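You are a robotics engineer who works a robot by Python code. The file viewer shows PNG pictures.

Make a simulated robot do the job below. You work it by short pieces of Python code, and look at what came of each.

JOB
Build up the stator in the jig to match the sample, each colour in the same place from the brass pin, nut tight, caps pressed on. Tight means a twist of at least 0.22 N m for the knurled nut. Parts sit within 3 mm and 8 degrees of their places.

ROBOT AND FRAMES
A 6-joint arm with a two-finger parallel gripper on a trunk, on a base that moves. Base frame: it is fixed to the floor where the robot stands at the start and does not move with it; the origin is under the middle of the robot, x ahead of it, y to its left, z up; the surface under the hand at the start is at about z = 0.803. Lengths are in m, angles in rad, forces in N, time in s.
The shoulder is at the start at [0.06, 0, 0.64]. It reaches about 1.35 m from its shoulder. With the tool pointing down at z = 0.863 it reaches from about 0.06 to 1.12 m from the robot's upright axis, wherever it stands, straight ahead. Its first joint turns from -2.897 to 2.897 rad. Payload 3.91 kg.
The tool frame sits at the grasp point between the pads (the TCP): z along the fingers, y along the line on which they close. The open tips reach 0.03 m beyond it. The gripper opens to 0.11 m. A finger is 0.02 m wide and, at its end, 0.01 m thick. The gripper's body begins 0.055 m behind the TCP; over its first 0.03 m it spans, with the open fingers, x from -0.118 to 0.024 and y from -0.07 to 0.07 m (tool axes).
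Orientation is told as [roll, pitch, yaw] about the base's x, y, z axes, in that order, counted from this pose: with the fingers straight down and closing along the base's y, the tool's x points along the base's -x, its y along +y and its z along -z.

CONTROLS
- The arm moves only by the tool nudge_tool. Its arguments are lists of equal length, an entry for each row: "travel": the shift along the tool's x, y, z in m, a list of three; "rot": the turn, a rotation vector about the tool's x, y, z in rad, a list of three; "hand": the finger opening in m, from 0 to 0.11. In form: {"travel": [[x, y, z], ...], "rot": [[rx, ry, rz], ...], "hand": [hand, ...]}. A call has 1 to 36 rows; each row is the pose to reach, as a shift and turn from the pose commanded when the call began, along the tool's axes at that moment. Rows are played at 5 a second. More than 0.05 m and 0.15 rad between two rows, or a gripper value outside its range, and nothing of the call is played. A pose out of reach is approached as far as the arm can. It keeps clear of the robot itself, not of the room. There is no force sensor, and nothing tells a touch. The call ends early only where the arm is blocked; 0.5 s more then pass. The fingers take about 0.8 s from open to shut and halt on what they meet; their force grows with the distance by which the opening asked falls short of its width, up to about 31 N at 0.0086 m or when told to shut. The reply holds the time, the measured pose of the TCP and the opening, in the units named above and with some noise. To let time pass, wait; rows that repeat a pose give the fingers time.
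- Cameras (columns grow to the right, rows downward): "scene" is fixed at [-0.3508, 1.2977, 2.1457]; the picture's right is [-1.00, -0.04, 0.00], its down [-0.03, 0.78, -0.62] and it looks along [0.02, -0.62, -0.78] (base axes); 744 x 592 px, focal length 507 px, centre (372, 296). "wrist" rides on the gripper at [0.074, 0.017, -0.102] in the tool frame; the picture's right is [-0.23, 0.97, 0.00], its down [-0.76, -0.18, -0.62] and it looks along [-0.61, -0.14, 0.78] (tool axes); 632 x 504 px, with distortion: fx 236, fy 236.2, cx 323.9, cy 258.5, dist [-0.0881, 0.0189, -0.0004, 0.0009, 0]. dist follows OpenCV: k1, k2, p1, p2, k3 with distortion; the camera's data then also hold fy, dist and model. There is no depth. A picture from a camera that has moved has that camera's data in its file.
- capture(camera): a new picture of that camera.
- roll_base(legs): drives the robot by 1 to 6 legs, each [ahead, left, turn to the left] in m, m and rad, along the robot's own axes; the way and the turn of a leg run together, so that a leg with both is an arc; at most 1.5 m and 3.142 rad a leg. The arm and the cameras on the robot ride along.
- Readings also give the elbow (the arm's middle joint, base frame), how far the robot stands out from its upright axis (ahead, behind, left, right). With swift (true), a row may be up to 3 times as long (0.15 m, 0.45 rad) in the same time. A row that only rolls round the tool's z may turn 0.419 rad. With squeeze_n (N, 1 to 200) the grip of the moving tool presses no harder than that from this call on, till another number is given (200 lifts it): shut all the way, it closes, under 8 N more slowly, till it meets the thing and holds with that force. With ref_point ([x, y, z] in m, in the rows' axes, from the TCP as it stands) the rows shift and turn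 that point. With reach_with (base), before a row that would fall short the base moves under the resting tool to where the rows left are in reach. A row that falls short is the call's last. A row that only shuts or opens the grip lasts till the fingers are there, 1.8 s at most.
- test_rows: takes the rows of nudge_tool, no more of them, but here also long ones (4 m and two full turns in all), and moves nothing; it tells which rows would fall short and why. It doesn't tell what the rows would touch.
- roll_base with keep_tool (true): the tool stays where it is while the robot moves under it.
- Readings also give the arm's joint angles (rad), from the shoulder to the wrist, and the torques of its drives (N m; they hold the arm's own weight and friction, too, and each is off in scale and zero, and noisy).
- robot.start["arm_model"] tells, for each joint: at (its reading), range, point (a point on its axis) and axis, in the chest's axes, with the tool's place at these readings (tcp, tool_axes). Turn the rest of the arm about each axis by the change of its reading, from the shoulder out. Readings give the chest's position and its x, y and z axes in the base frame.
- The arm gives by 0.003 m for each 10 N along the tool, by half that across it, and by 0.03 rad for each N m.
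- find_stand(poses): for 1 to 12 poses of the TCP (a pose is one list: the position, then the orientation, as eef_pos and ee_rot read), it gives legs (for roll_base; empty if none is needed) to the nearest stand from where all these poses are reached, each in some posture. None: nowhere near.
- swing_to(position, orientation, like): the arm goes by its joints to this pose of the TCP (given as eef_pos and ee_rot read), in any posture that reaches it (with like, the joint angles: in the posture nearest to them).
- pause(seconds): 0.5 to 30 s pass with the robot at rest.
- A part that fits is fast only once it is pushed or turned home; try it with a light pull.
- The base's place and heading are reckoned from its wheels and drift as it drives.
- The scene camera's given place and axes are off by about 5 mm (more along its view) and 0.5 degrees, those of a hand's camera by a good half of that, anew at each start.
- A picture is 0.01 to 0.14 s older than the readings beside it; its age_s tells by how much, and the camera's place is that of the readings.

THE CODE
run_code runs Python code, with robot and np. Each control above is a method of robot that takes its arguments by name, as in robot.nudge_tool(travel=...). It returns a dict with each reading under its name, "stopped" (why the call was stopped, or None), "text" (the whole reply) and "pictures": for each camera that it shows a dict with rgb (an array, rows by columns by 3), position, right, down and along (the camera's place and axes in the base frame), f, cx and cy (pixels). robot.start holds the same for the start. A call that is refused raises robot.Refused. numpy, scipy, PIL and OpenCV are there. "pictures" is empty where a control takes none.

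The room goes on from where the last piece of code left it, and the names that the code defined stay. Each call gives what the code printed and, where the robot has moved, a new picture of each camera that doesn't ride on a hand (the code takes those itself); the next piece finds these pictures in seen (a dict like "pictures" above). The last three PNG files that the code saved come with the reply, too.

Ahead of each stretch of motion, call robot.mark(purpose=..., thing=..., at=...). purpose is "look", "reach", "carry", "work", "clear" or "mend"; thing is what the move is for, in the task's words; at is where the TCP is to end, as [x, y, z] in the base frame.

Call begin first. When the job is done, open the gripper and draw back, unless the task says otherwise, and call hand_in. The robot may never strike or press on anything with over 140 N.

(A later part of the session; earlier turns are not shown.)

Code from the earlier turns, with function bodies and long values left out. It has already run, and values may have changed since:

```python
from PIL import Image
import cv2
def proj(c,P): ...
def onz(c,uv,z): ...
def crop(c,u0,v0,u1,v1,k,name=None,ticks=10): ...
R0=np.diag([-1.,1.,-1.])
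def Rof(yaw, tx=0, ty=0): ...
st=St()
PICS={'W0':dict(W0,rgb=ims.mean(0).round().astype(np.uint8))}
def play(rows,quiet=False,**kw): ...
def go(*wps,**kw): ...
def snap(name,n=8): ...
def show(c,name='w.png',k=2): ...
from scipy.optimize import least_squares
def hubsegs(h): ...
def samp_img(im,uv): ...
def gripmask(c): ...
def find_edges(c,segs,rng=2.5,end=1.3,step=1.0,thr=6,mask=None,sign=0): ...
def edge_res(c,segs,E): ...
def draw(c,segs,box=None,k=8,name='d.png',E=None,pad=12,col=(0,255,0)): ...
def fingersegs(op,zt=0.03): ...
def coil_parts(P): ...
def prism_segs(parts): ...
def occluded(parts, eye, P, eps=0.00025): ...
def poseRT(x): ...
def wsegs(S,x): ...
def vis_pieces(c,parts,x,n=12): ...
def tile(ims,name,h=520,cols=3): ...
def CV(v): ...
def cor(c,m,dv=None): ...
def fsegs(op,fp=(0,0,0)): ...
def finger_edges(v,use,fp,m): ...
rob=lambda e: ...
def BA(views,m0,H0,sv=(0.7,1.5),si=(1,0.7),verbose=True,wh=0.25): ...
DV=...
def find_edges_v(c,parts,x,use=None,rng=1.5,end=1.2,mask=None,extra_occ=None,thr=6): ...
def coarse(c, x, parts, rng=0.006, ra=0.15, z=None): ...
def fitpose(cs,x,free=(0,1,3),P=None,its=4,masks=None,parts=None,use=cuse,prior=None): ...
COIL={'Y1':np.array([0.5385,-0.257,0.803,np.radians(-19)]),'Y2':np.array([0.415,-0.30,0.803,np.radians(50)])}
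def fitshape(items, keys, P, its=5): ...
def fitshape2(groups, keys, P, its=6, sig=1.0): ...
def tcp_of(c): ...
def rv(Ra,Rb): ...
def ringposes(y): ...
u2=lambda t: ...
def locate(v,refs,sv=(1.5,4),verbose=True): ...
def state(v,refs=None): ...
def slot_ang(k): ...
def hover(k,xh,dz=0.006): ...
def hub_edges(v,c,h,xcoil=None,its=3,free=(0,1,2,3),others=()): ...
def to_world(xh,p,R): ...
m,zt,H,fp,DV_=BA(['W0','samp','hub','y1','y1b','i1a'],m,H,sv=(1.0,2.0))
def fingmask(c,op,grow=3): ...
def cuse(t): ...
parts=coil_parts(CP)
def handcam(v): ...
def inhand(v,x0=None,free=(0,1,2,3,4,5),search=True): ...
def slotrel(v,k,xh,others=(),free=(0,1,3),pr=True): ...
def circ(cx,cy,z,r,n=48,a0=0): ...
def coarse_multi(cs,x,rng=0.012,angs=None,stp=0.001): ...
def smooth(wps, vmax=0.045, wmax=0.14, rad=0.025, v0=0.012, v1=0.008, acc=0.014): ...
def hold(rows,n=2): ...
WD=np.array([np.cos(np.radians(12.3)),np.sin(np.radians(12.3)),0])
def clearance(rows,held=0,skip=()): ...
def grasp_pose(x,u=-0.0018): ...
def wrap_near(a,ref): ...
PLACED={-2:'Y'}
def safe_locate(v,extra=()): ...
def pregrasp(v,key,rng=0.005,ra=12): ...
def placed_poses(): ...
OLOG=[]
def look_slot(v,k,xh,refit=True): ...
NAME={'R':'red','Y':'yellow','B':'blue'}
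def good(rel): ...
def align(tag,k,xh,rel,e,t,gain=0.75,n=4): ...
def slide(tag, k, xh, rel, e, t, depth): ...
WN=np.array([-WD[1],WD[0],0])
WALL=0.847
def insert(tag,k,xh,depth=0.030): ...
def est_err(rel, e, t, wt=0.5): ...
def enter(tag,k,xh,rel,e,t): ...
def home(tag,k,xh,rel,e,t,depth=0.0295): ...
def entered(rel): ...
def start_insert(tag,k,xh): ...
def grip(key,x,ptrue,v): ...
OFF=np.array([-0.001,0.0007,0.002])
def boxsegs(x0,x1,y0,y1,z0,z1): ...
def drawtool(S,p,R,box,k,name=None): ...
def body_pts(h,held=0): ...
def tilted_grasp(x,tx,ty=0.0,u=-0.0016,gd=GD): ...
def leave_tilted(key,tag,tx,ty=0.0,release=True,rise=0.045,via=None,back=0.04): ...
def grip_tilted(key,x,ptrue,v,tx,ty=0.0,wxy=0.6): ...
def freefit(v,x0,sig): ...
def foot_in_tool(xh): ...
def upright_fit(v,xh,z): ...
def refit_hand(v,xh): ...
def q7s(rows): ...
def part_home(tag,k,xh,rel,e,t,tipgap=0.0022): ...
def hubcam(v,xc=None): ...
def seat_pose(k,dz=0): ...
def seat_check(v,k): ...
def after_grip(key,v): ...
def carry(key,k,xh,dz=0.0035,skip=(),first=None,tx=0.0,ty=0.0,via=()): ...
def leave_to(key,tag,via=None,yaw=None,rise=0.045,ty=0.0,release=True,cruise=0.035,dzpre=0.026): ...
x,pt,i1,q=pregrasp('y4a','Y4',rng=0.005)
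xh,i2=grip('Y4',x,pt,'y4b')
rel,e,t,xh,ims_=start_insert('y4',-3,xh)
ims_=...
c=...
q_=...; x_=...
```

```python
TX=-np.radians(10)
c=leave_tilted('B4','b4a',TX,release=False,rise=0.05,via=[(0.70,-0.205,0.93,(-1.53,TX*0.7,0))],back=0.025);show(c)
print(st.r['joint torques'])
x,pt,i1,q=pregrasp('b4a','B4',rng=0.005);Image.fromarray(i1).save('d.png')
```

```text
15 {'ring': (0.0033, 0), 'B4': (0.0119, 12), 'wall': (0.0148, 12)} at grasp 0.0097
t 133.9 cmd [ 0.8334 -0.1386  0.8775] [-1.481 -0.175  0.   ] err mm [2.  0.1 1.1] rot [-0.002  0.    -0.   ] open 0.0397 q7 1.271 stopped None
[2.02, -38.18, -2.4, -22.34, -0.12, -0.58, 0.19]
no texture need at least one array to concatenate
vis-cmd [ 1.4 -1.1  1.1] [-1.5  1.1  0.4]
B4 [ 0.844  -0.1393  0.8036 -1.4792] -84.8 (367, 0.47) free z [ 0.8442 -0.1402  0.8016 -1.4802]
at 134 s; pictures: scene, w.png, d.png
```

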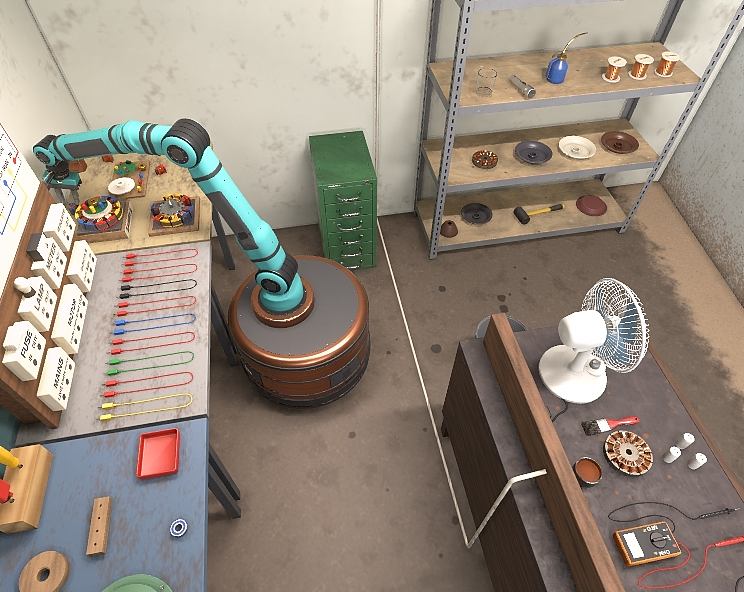

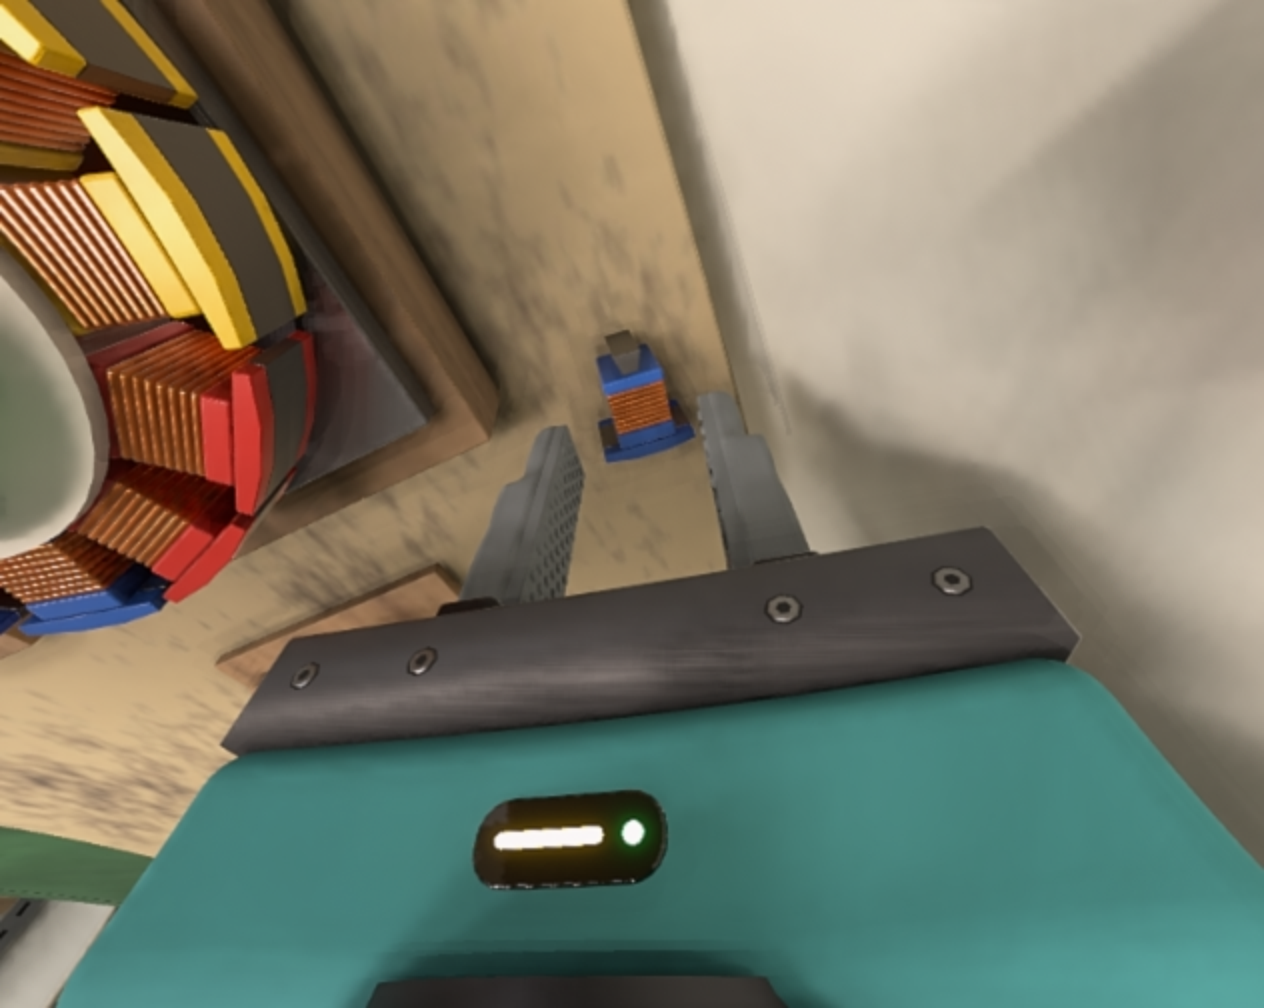

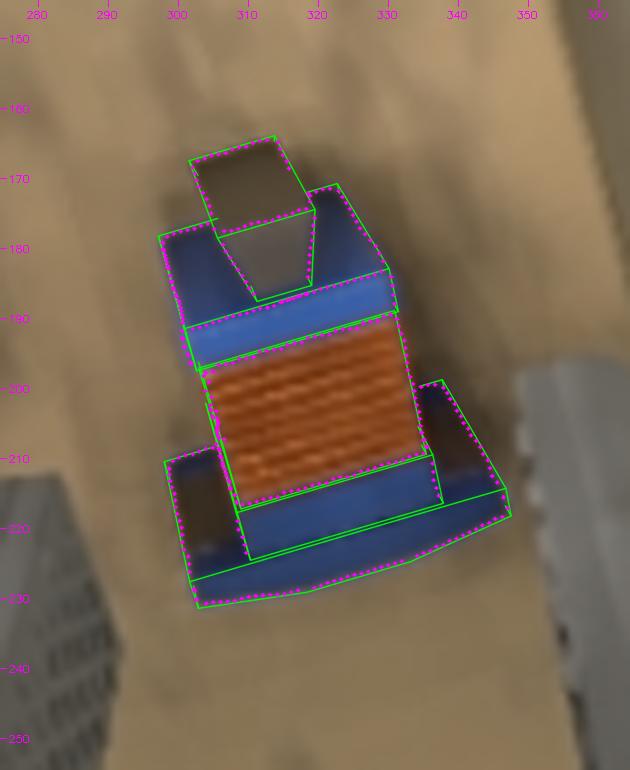

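```python
DV['b4a']=np.array([0,0,1.3,0,0,0]);x,_,q=fitpose([CV('b4a')],x,use=cuse);COIL['B4']=x;pt,_=tcp_of(CV('b4a'));print(x,q,(pt-st.p)*1e3)
g=tilted_grasp(x,TX,gd=0.0095);d=pt-st.p;d[:2]=0.7*d[:2]+0.3*OFF[:2];d[2]=0.003;tg=g-d;o=(x[3],TX,0);z=Rof(*o)[:,2]
go(dict(p=tg-0.012*z,o=o,h=0.037,v=0.012),dict(p=tg-0.003*z,h=0.036),dict(p=tg,h=0.035),dict(n=1));print(st.r['joint torques'])
snap('b4b0',12);c=cor(PICS['b4b0'],m);p,R=tcp_of(c);x4,_,q=fitpose([c],x-[0,0,0.0013,0],free=(0,1,2,3),masks=[fingmask(c,0.035)],use=cuse,its=6);print('coil in hand frame',((R@R0).T@(x4[:3]-p)*1e3).round(1),q)
go(dict(h=0.0),squeeze_n=6,quiet=True)
r=go(dict(n=2),squeeze_n=200);print(r['joint torques'])
snap('b4b',16)
o=[]
for roll in(-0.15,-0.08,0.0):
    xa,ia=freefit('b4b',np.array([0.0016,roll*0.024,-0.049,0,roll,0]),[.003,.003,.001,.02,.05,.01]);o.append(ia)
tile(o+[crop(PICS['b4b'],280,160,355,260,8)],'d.png',h=520,cols=4)
```

```text
[ 0.84414241 -0.13984737  0.8036     -1.48017074] (364, 0.31) [ 1.41809166 -1.06970527  2.43052999]
t 135.1 cmd [ 0.8388 -0.1381  0.8488] [-1.48  -0.175  0.   ] err mm [ 1.2 -0.1  1.4] rot [-0.     0.001 -0.001] open 0.0356 q7 1.271 stopped None
[2.1, -38.81, -2.33, -21.96, -0.18, -0.59, 0.17]
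coil in hand frame [  2.4  -2.9 -49.8] (391, 0.3)
t 137.0 cmd [ 0.8388 -0.1381  0.8488] [-1.48  -0.175  0.   ] err mm [-0.5  0.8  1.3] rot [ 0.002 -0.001 -0.001] open 0.0217 q7 1.269 stopped None
[3.52, -37.32, -2.57, -21.92, -0.29, -0.4, 0.07]
b4b [   2.59   -4.02  -49.03   -2.31 -171.64    3.28] 208 (259, 0.3)
b4b [   2.59   -4.01  -49.02   -2.25 -171.25    3.25] 209 (259, 0.29)
b4b [   2.56   -3.98  -49.02   -1.02 -171.08    4.33] 211 (263, 0.3)
at 137 s; pictures: scene, d.png
```

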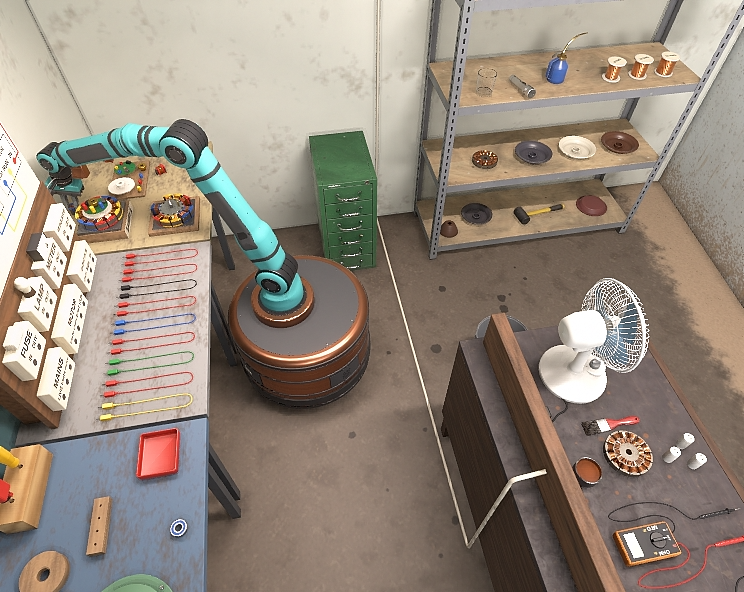

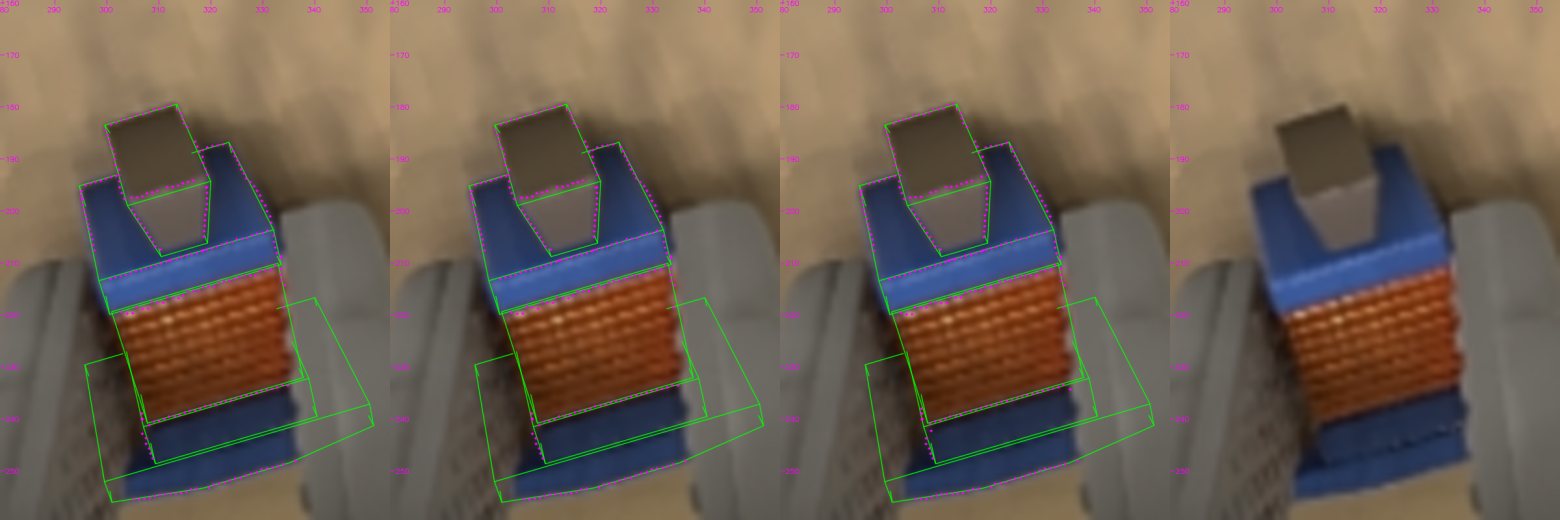

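```python
xh=xa.copy();xh[2]=-0.0492;xh[3]=0
r=carry('B4',-1,xh,dz=0.005,tx=-0.17,first=(st.p-0.014*WD+[0,0,0.06],st.o.copy(),0),via=[(0.71,-0.215,0.922,0.75)])
snap('b4c0',16);xb,ib=freefit('b4c0',xh,[.003,.003,.0005,.02,.05,.005])
rel,e,t,_,im0=look_slot('b4c',-1,xb,refit=False);tile([ib,im0,crop(PICS['b4c'],270,150,360,255,7)],'d.png',h=560)
```

```text
15 top 0.917 {'wall': (0.0098, 0), 'ring': (0.001, 14)} q7 max 1.303
t 140.1 cmd [ 0.4956 -0.159   0.9054] [-0.565 -0.17   0.   ] err mm [-0.5 -1.5  1.6] rot [0.003 0.004 0.   ] open 0.0208 q7 0.082 stopped None
b4c0 [  1.98  -1.69 -49.43   9.19 -85.75  12.66] 182 (256, 0.35)
b4c hub-H [ 0.85 -0.28 -0.3  -0.16] (169, 0.14) foot: out, side, above (mm) [1.01 0.82 6.34] yaw, tilts (mrad) [10.7 84.5 13.9]
   true-cmd [-0.21 -1.28  3.02] torq [2.07, -10.57, -2.28, -22.87, 0.02, -0.48, 0.17]
at 140 s; pictures: scene, d.png
```

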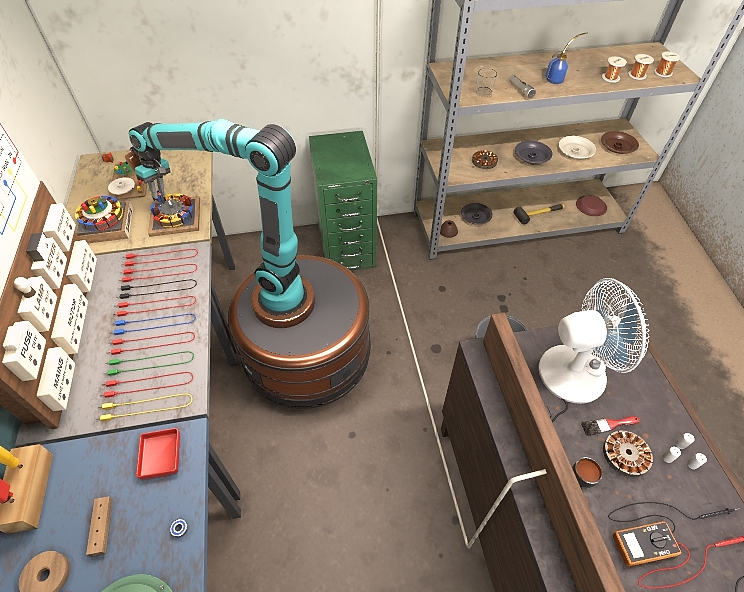

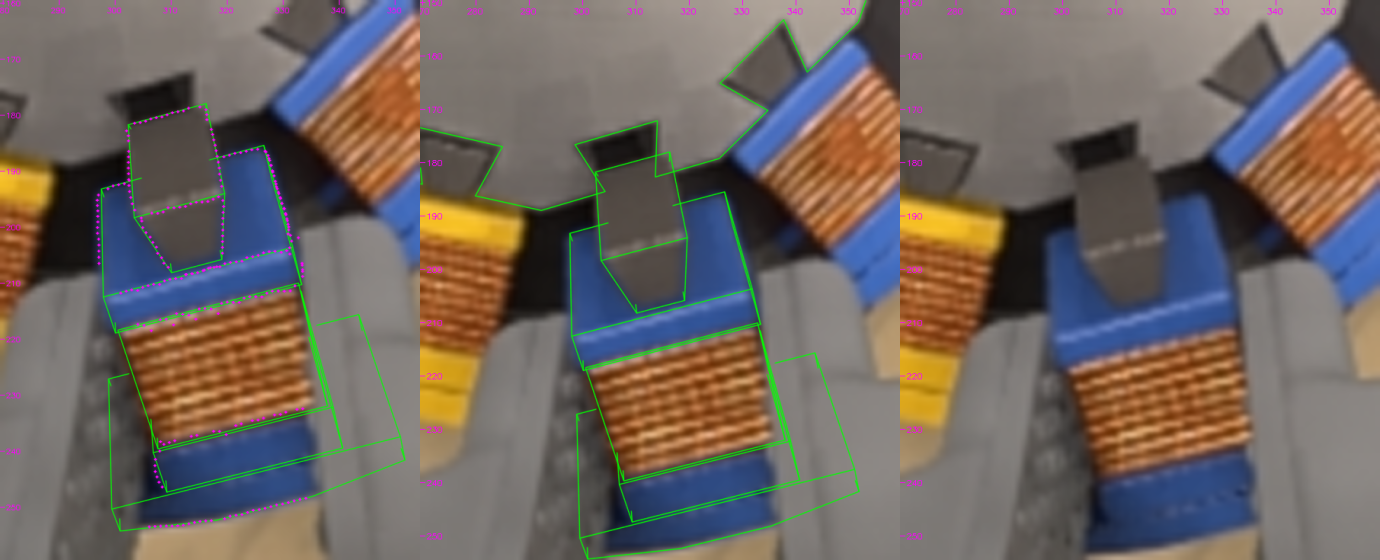

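```python
xh=xb.copy();xh[3]=0.004
o1=np.array([st.o[0]-0.005,-0.086,0]);ft=foot_in_tool(xh)
p1=st.p+Rof(*st.o)@ft-Rof(*o1)@ft-est_err(rel,e,t,wt=0.7)+[0,0,0.0035-rel[2]]
go(dict(p=p1,o=o1,n=2),dict(n=2),quiet=True)
rel,e,t,_,im1=look_slot('b4c2',-1,xh,refit=False)
def est_err(rel,e,t,wt=0.65):
    d=(OLOG[-1][2]-OFF)*(1-wt);return rel[0]*e+rel[1]*t-np.r_[d[:2],0]
rel,e,t,xh,im2=enter('b4d',-1,xh,rel,e,t)
tile([im1,im2,crop(PICS['b4d'],270,150,360,255,7)],'d.png',h=560,cols=3)
```

```text
b4c2 hub-H [ 0.32 -0.01 -0.44 -0.95] (160, 0.13) foot: out, side, above (mm) [-0.28 -0.02  3.49] yaw, tilts (mrad) [-2.7  1.1 10.8]
   true-cmd [-1.   -0.61  3.07] torq [1.99, -9.87, -2.27, -23.29, -0.1, -0.37, 0.12]
b4d hub-H [ 1.17 -0.68 -0.    1.71] (159, 0.13) foot: out, side, above (mm) [-0.28  0.28 -3.24] yaw, tilts (mrad) [-5.6 -0.2 12.6]
   true-cmd [-0.93  0.33  4.31] torq [1.74, -10.0, -2.53, -23.13, 0.0, -0.38, 0.19]
at 142 s; pictures: scene, d.png
```

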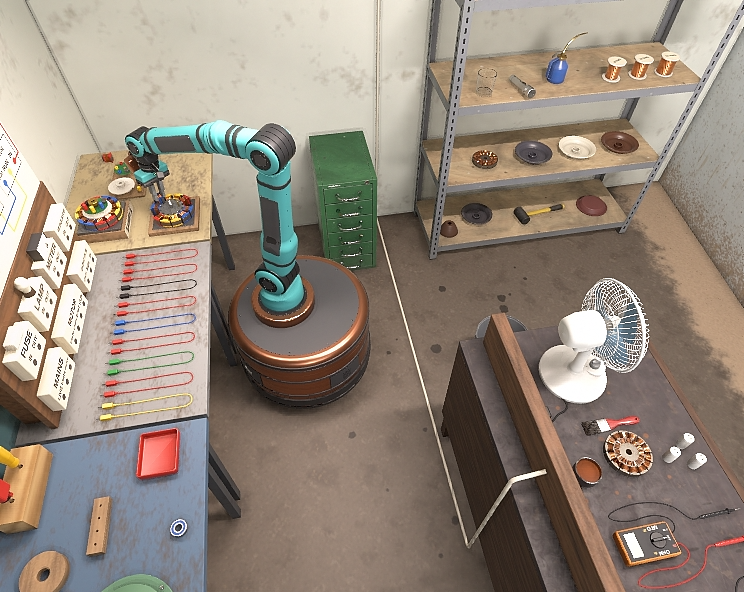

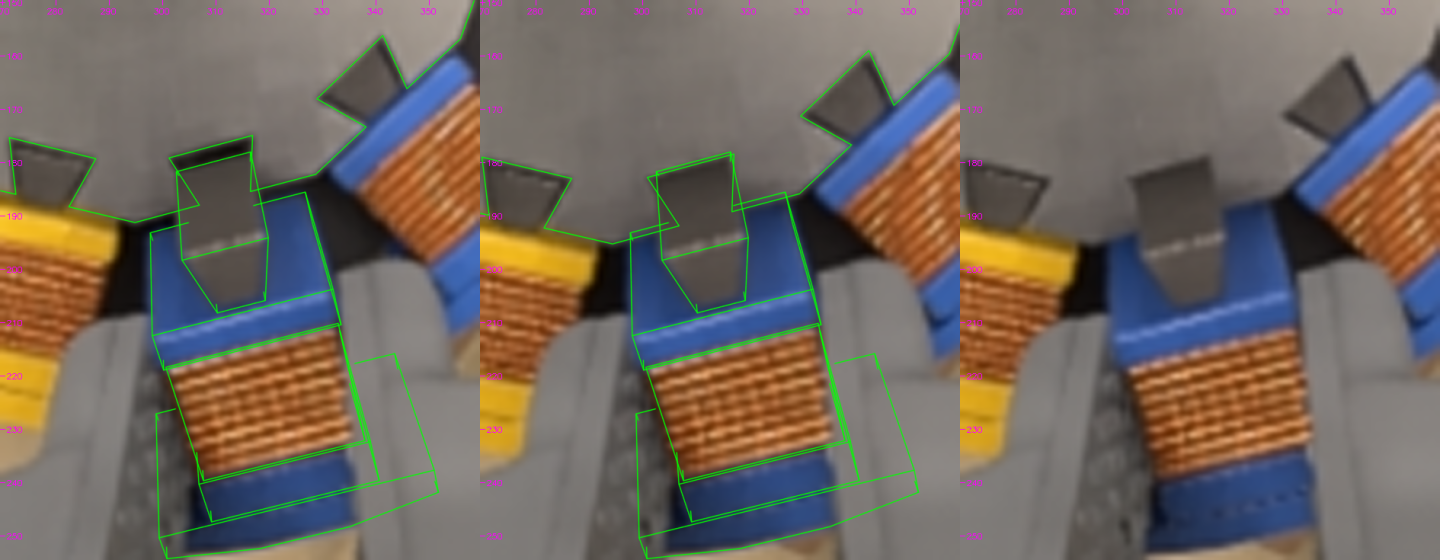

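```python
dz,i3=part_home('b4e',-1,xh,rel,e,t,tipgap=0.0052);tile(i3,'c0.png',h=500)
assert dz<=0.001
PLACED[-1]='B'
c=leave_to('R3','r3a',release=False,rise=0.045,cruise=0.04);show(c)
x,pt,i1,q=pregrasp('r3a','R3',rng=0.005);Image.fromarray(i1).save('d.png')
```

```text
b4e height above seat 0.001 [104, 160, 105, 98, 65, 65, 58, 54, 44, 62, 76, 79, 63] tips above hub 3.7
22 {'ring': (0.0025, 0)}
t 148.8 cmd [ 0.8287 -0.46    0.8772] [-2.872  0.     0.   ] err mm [-1.6 -2.3  2.7] rot [ 0.002 -0.001  0.004] open 0.0393 q7 2.327 stopped None
r3a n 21 dv [-1.32  2.44  1.15  4.15  2.34  0.19] +- [0.72 0.66 0.85 2.93 2.82 2.42] res 0.077
vis-cmd [-2.9 -0.4  3.6] [5.2 1.9 2.6]
R3 [ 0.8266 -0.4593  0.8036 -2.8735] -164.6 (369, 0.5) free z [ 0.8266 -0.4593  0.8035 -2.8734]
at 149 s; pictures: scene, c0.png, w.png, d.png
```

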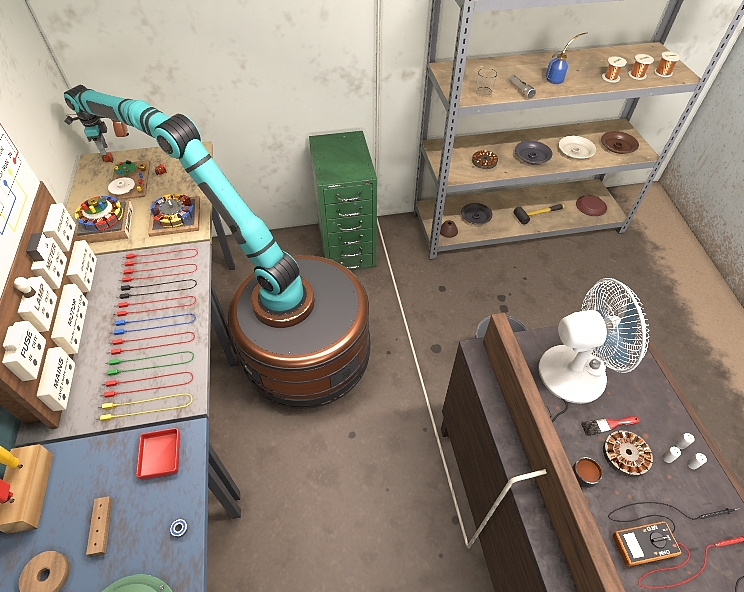

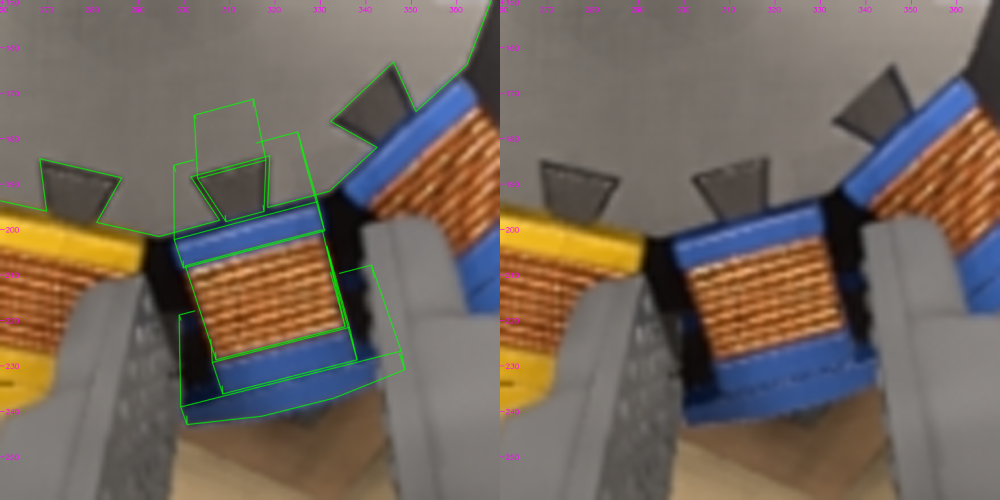

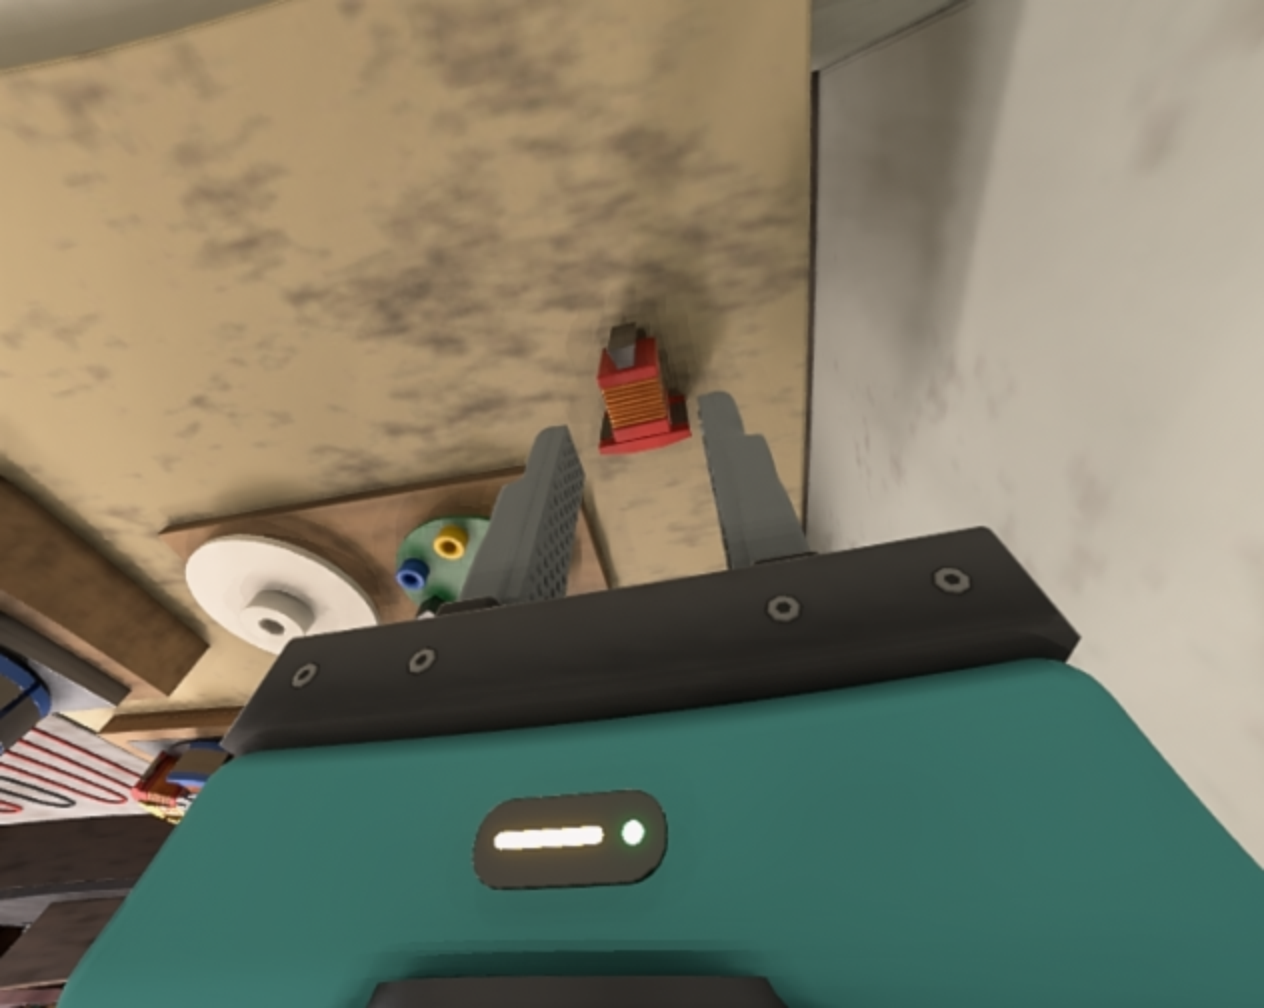

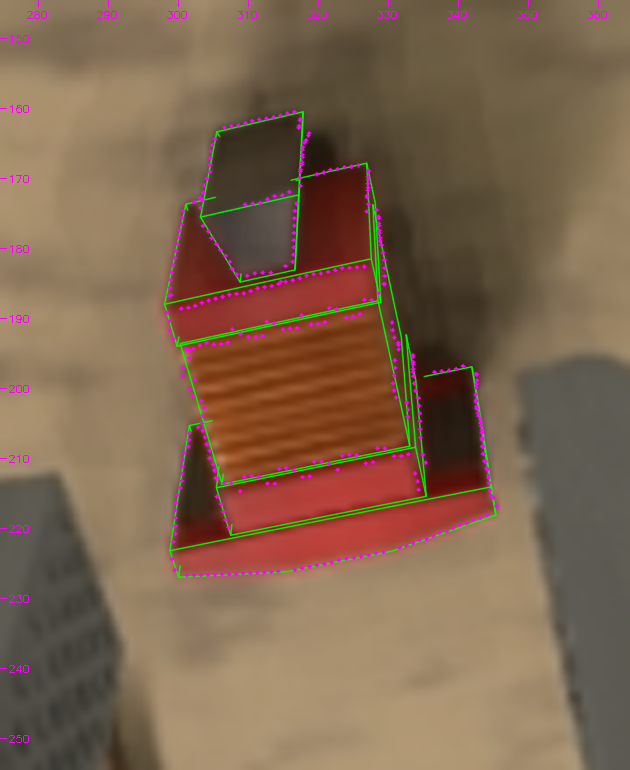

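```python
hub_edges_old=hub_edges
def hub_edges(v,c,h,xcoil=None,its=4,free=(0,1,2,3),others=()):
    mk=fingmask(c,c['read']['opening'],7)*gripmask(c);oc=np.zeros_like(mk);oc2=np.zeros_like(mk)
    if xcoil is not None:
        for pl,z0,z1 in parts:
            Q=wsegs(np.array([[*q,z] for q in pl for z in(z0,z1)]),xcoil);Q[:,2]=np.maximum(Q[:,2],h[2]);cv2.fillConvexPoly(oc,cv2.convexHull(proj(c,Q).round().astype(np.int32)),1)
    pa=h[3]+np.radians(195)
    for (px,py),rad,ht in(((h[0],h[1]),0.006,0.032),((h[0]+0.028*np.cos(pa),h[1]+0.028*np.sin(pa)),0.003,0.026)):
        Q=np.array([[px+rad*np.cos(t),py+rad*np.sin(t),h[2]+z] for t in np.arange(0,6.28,0.5) for z in(0,ht)]);cv2.fillConvexPoly(oc,cv2.convexHull(proj(c,Q).round().astype(np.int32)),1)
    mk=mk*(1-cv2.dilate(oc,np.ones((5,5),np.uint8)))
    h=h.copy();free=list(free);sc=np.array([1e-3,1e-3,1e-3,.02])[free]
    for it in range(its):
        sg=hubsegs(h);E=find_edges(c,sg,mask=mk,rng=3 if it==0 else 1.5,end=1.5,thr=8)
        # keep edges where the hub's side is the brighter and greyer one
        n=E[:,4:6];i=E[:,0].astype(int);d3=sg[i,1]-sg[i,0];inw=np.c_[-d3[:,1],d3[:,0],0*d3[:,0]];P=sg[i,0]+d3*E[:,1:2]
        sgn=np.sign(((proj(c,P+inw*0.01)-proj(c,P))*n).sum(1))[:,None]
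        a=samp_img(c['rgbf'],E[:,2:4]+sgn*n*1.0).mean(1);b=samp_img(c['rgbf'],E[:,2:4]-sgn*n*1.0).mean(1);E=E[a>b+4]
        def f(y):
            z=h.copy();z[free]+=y*sc;return rob(edge_res(c,hubsegs(z),E)/0.25)
        s=least_squares(f,np.zeros(len(free)));h[free]+=s.x*sc
    return h,E,(len(E),round(float(np.median(abs(s.fun))*0.25*1.48),2))
for v,k_ in(('b2d',5),('y3d',3),('y4c',-3),('y4d',-3),('b4c2',-1),('b4d',-1)):
    c=CV(v);pp=[p_ for p_,kk in zip(placed_poses(),PLACED) if list(PLACED).index(kk)<list(PLACED).index(k_)];xc_=seat_pose(k_,0.028)
    h1,E1,q1=hub_edges_old(v,c,H,xc_,others=pp);h2,E2,q2=hub_edges(v,c,H,xc_,others=pp);print(v,((h1-H)[:4]*1e3).round(2),q1,((h2-H)[:4]*1e3).round(2),q2)
draw(c,hubsegs(h2),E=E2,k=6);
```

```text
b2d [-0.69 -0.51  0.38  1.2 ] (357, 0.13) [-0.7  -0.5   0.32  1.15] (765, 0.15)
y3d [-0.14 -0.48 -0.05  1.76] (307, 0.13) [-0.18 -0.49 -0.14  1.96] (783, 0.18)
y4c [-0.91 -1.53 -0.15  2.88] (224, 0.14) [-0.91 -1.54 -0.24  1.96] (747, 0.18)
y4d [ 0.64 -0.65 -1.82  3.78] (208, 0.16) [ 0.62 -0.66 -1.85  2.82] (776, 0.17)
b4c2 [ 0.31 -0.   -0.49 -0.88] (134, 0.11) [ 0.29 -0.08 -0.51 -1.  ] (724, 0.18)
b4d [ 1.17 -0.68 -0.01  1.71] (158, 0.13) [ 1.16 -0.77  0.    1.37] (765, 0.2)
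at 149 s; pictures: d.png
```

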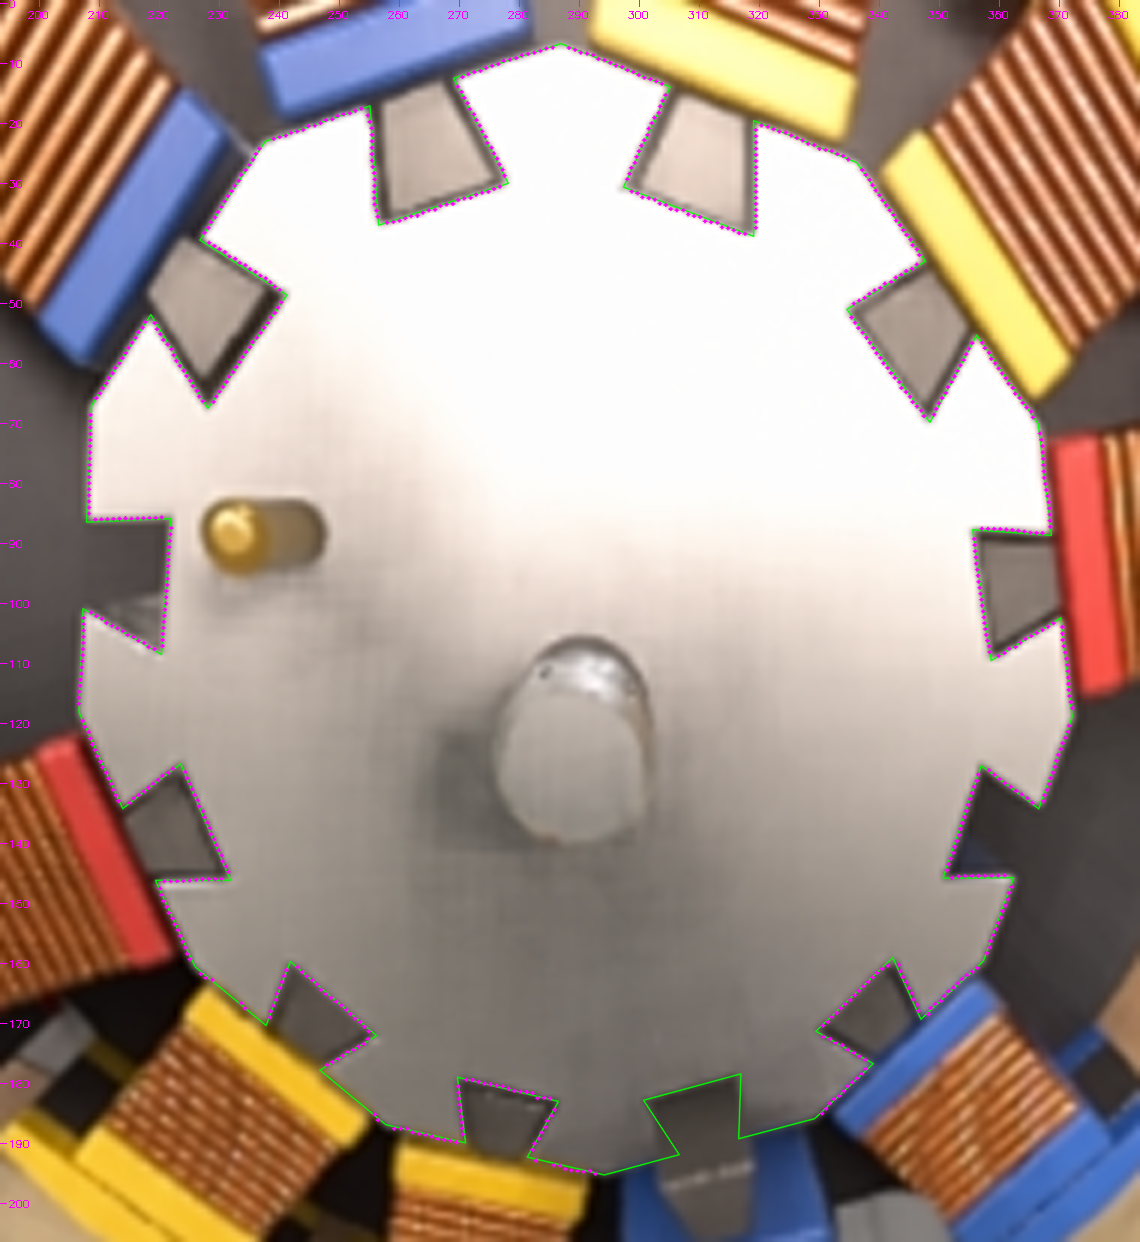

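```python
xh,i2=grip('R3',x,pt,'r3b')
r=carry('R3',-5,xh,via=[(0.43,-0.20,0.918,0.08)])
rel,e,t,xh,ims_=start_insert('r3',-5,xh);ims_=[i2]+ims_
if entered(rel) and abs(rel[0])<0.0015 and abs(rel[1])<0.001:
    dz,i3=part_home('r3e',-5,xh,rel,e,t,tipgap=0.003);ims_+=i3
tile(ims_,'d.png',h=480,cols=3)
```

```text
t 151.0 cmd [ 0.8306 -0.4587  0.8496] [-2.874  0.     0.   ] err mm [ 0.6  0.3 -0. ] rot [ 0.005  0.001 -0.002] open 0.0202 q7 2.337 stopped None
r3b n 78 dv [-0.6   1.95  0.56  1.24 -0.16 -0.5 ] +- [0.32 0.25 0.38 1.83 2.05 0.68] res 0.063
table says z -48.08 size says -47.37 open 0.0202
upright fit [  2.35   0.3  -47.77   0.62   2.23   1.25] 144 (229, 0.49)
18 top 0.915 {'ring': (0.0017, 15), 'pin': (0.0075, 17)} q7 max 2.337
t 155.5 cmd [ 0.3988 -0.151   0.9025] [-2.66  0.    0.  ] err mm [-1.1  0.5  0.9] rot [-0.    -0.001  0.001] open 0.0202 q7 2.241 stopped None
in hand [  2.3    0.14 -47.68  -0.52   4.89   3.42] (265, 0.56)
r3c hub-H [-0.29 -0.66 -0.22  2.18] (761, 0.19) foot: out, side, above (mm) [ 0.1  -0.29  3.41] yaw, tilts (mrad) [-2.4  6.1  1.7]
   true-cmd [-1.11  0.74  1.8 ] torq [2.08, -1.4, -2.34, -22.27, -0.31, -0.24, 0.21]
r3d hub-H [-0.71 -0.34  0.1   1.19] (765, 0.2) foot: out, side, above (mm) [-0.58  0.57 -3.06] yaw, tilts (mrad) [-1.5  2.4  1.9]
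   true-cmd [-0.24  0.37  3.25] torq [3.1, 0.31, -2.29, -22.05, -0.47, -1.04, 0.23]
r3e height above seat 0.0 [100, 74, 62, 60, 58, 47, 47, 64, 53, 76, 61, 60, 49] tips above hub 2.1
at 158 s; pictures: scene, d.png
```

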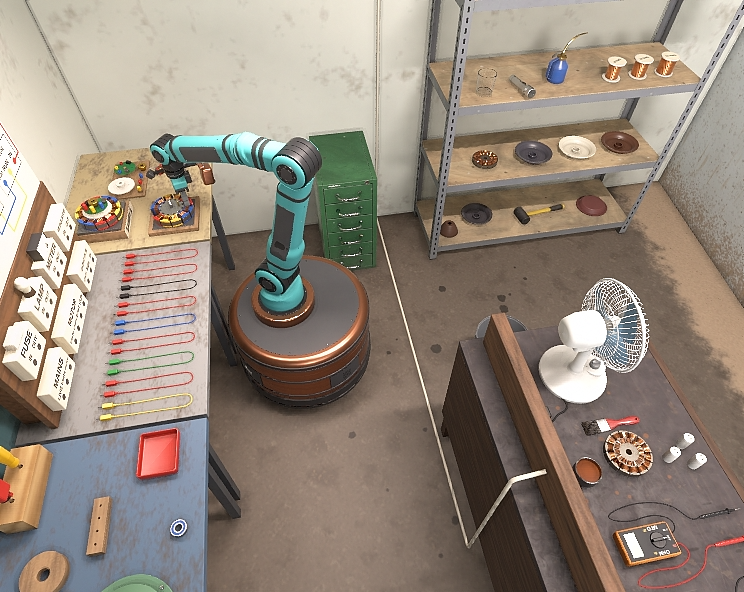

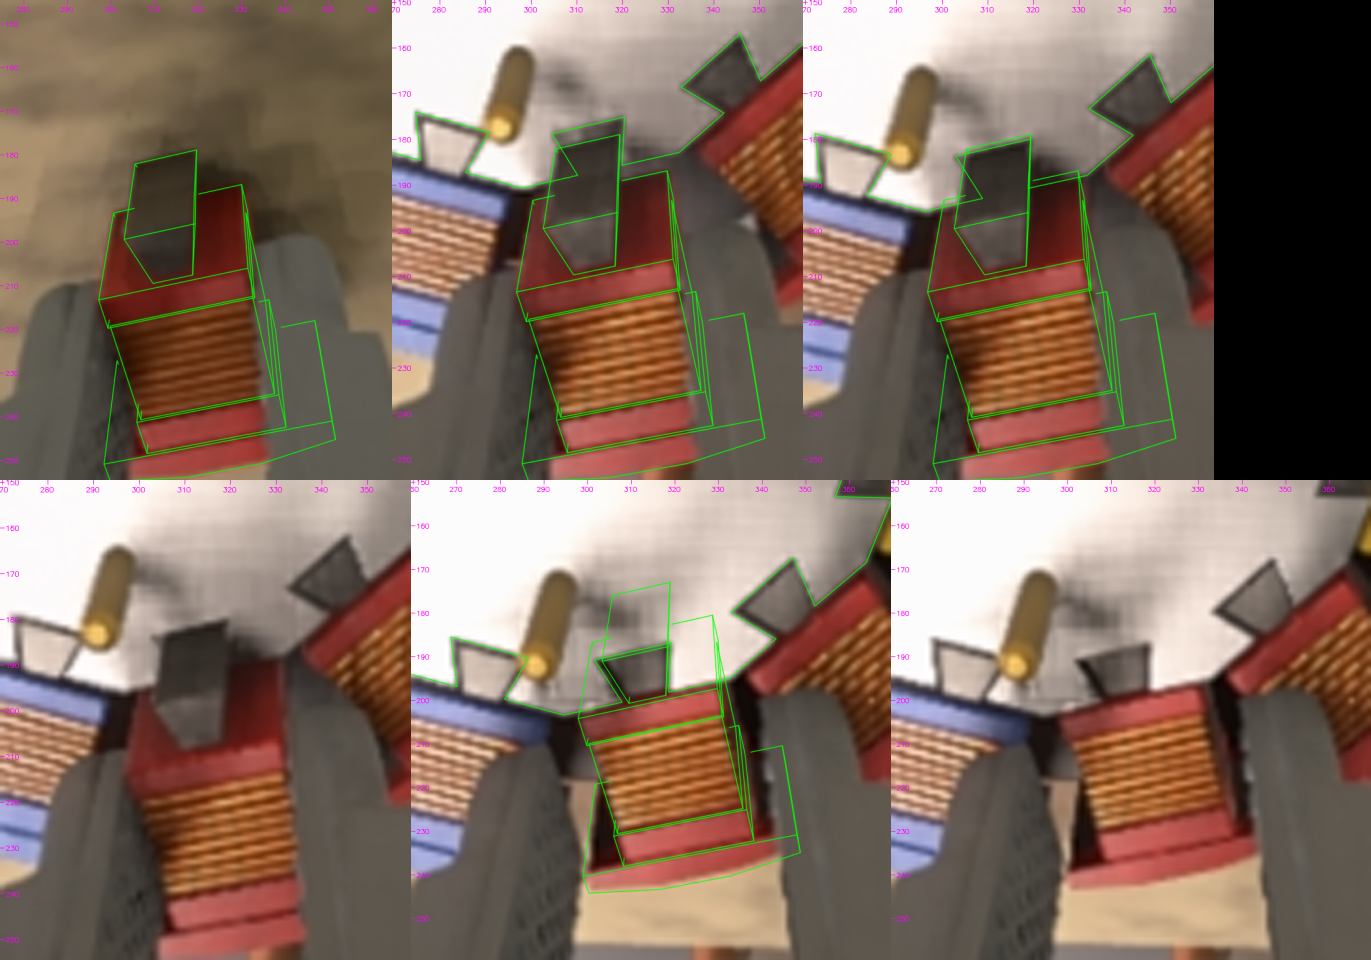

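```python
PLACED[-5]='R'
c=leave_to('R1','r1a',release=False,rise=0.048,cruise=0.04,via=[(0.43,-0.215,0.932,-2.55)]);show(c)
x,pt,i1,q=pregrasp('r1a','R1',rng=0.005);assert q[1]<0.6
xh,i2=grip('R1',x,pt,'r1b');tile([i1,i2],'d.png',h=600)
```

```text
13 {'ring': (0.0034, 0)}
t 161.5 cmd [ 0.5836 -0.3866  0.8772] [-2.234  0.     0.   ] err mm [0.2 0.8 2.7] rot [-0.     0.003 -0.003] open 0.0391 q7 1.602 stopped None
r1a n 146 dv [-0.46  1.59  0.88  2.99 -1.9  -0.62] +- [0.16 0.23 0.17 1.05 0.95 0.43] res 0.066
vis-cmd [0.3 1.7 3.2] [ 1.6  1.9 -3.1]
R1 [ 0.5816 -0.3883  0.8036 -2.2668] -129.9 (347, 0.46) free z [ 0.5814 -0.3885  0.8029 -2.2658]
t 163.2 cmd [ 0.5826 -0.3885  0.8498] [-2.267  0.     0.   ] err mm [-0.8 -0.7  1.4] rot [ 0.004 -0.002 -0.   ] open 0.0201 q7 1.625 stopped None
r1b n 256 dv [-1.07  1.31 -0.16  0.76  0.58  0.4 ] +- [0.08 0.15 0.11 0.72 0.56 0.34] res 0.047
table says z -48.31 size says -47.36 open 0.0201
upright fit [  0.96   0.44 -47.91   3.55   2.2   -0.07] 154 (245, 0.5)
at 163 s; pictures: scene, w.png, d.png
```

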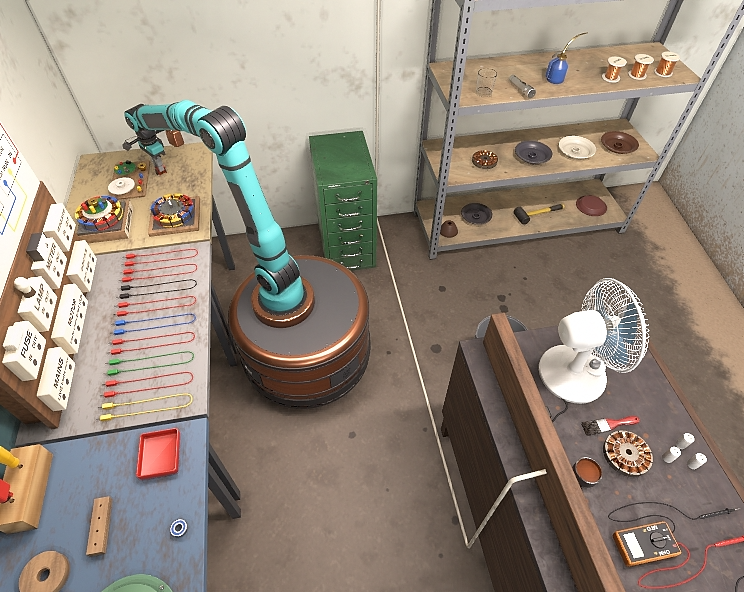

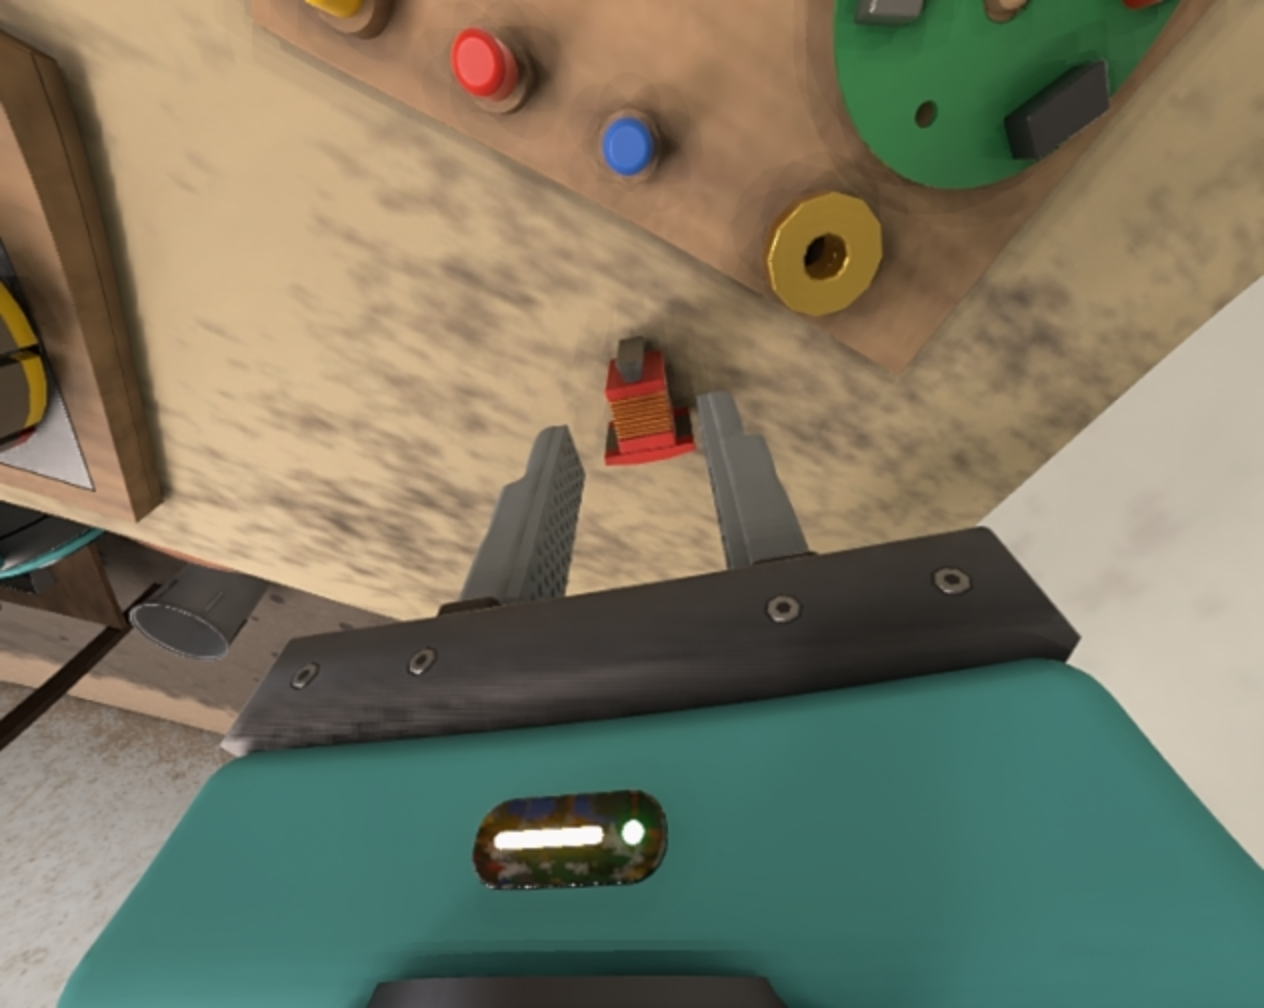

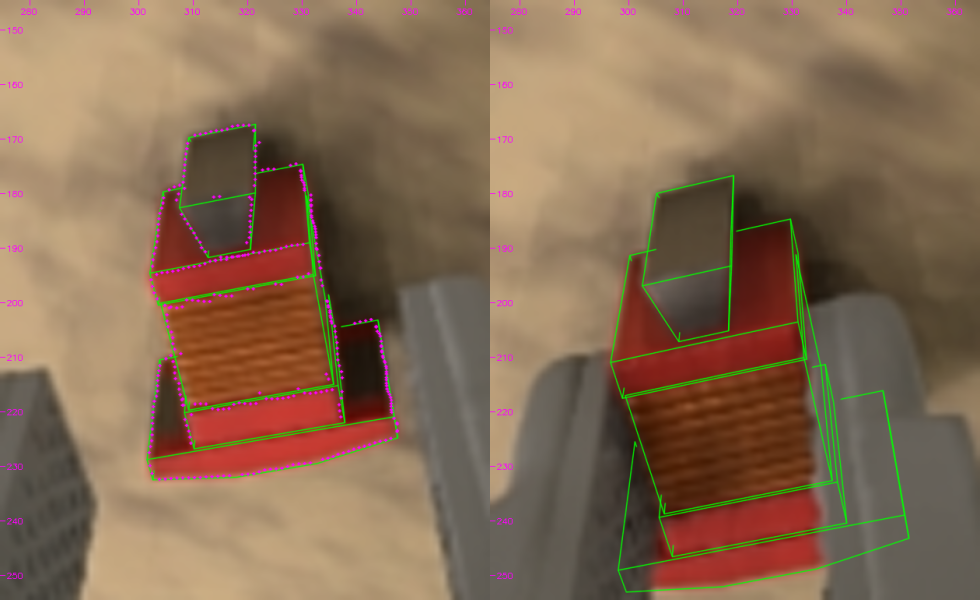

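```python
r=carry('R1',1,xh)
rel,e,t,xh,ims_=start_insert('r1',1,xh)
if entered(rel) and abs(rel[0])<0.0015 and abs(rel[1])<0.001:
    dz,i3=part_home('r1e',1,xh,rel,e,t,tipgap=0.003);ims_+=i3;show(PICS['r1e'])
tile(ims_,'d.png',h=480,cols=3)
```

```text
25 top 0.915 {'ring': (0.0018, 24)} q7 max 1.629
t 168.8 cmd [ 0.502  -0.0979  0.9027] [0.482 0.    0.   ] err mm [-1.   2.   2.6] rot [ 0.     0.004 -0.005] open 0.0201 q7 -0.693 stopped None
in hand [  0.65   0.45 -47.86   0.55   3.56  -0.95] (258, 0.45)
r1c hub-H [ 0.82  0.83 -0.8  -0.05] (772, 0.19) foot: out, side, above (mm) [-0.45  1.15  4.79] yaw, tilts (mrad) [-5.5  5.5 -2.1]
   true-cmd [-1.61  1.46  3.27] torq [2.89, -9.52, -2.18, -22.58, -0.13, -0.43, 0.11]
r1d hub-H [ 0.87  1.51 -0.72 -0.89] (795, 0.21) foot: out, side, above (mm) [ 0.18  0.15 -3.31] yaw, tilts (mrad) [-7.   8.2 -0.9]
   true-cmd [-1.17  1.25  4.44] torq [3.14, -9.02, -2.36, -23.05, -0.45, -1.14, 0.11]
r1e height above seat 0.0 [121, 99, 79, 44, 37, 34, 41, 68, 85, 65, 60, 57, 51] tips above hub 1.0
at 172 s; pictures: scene, w.png, d.png
```

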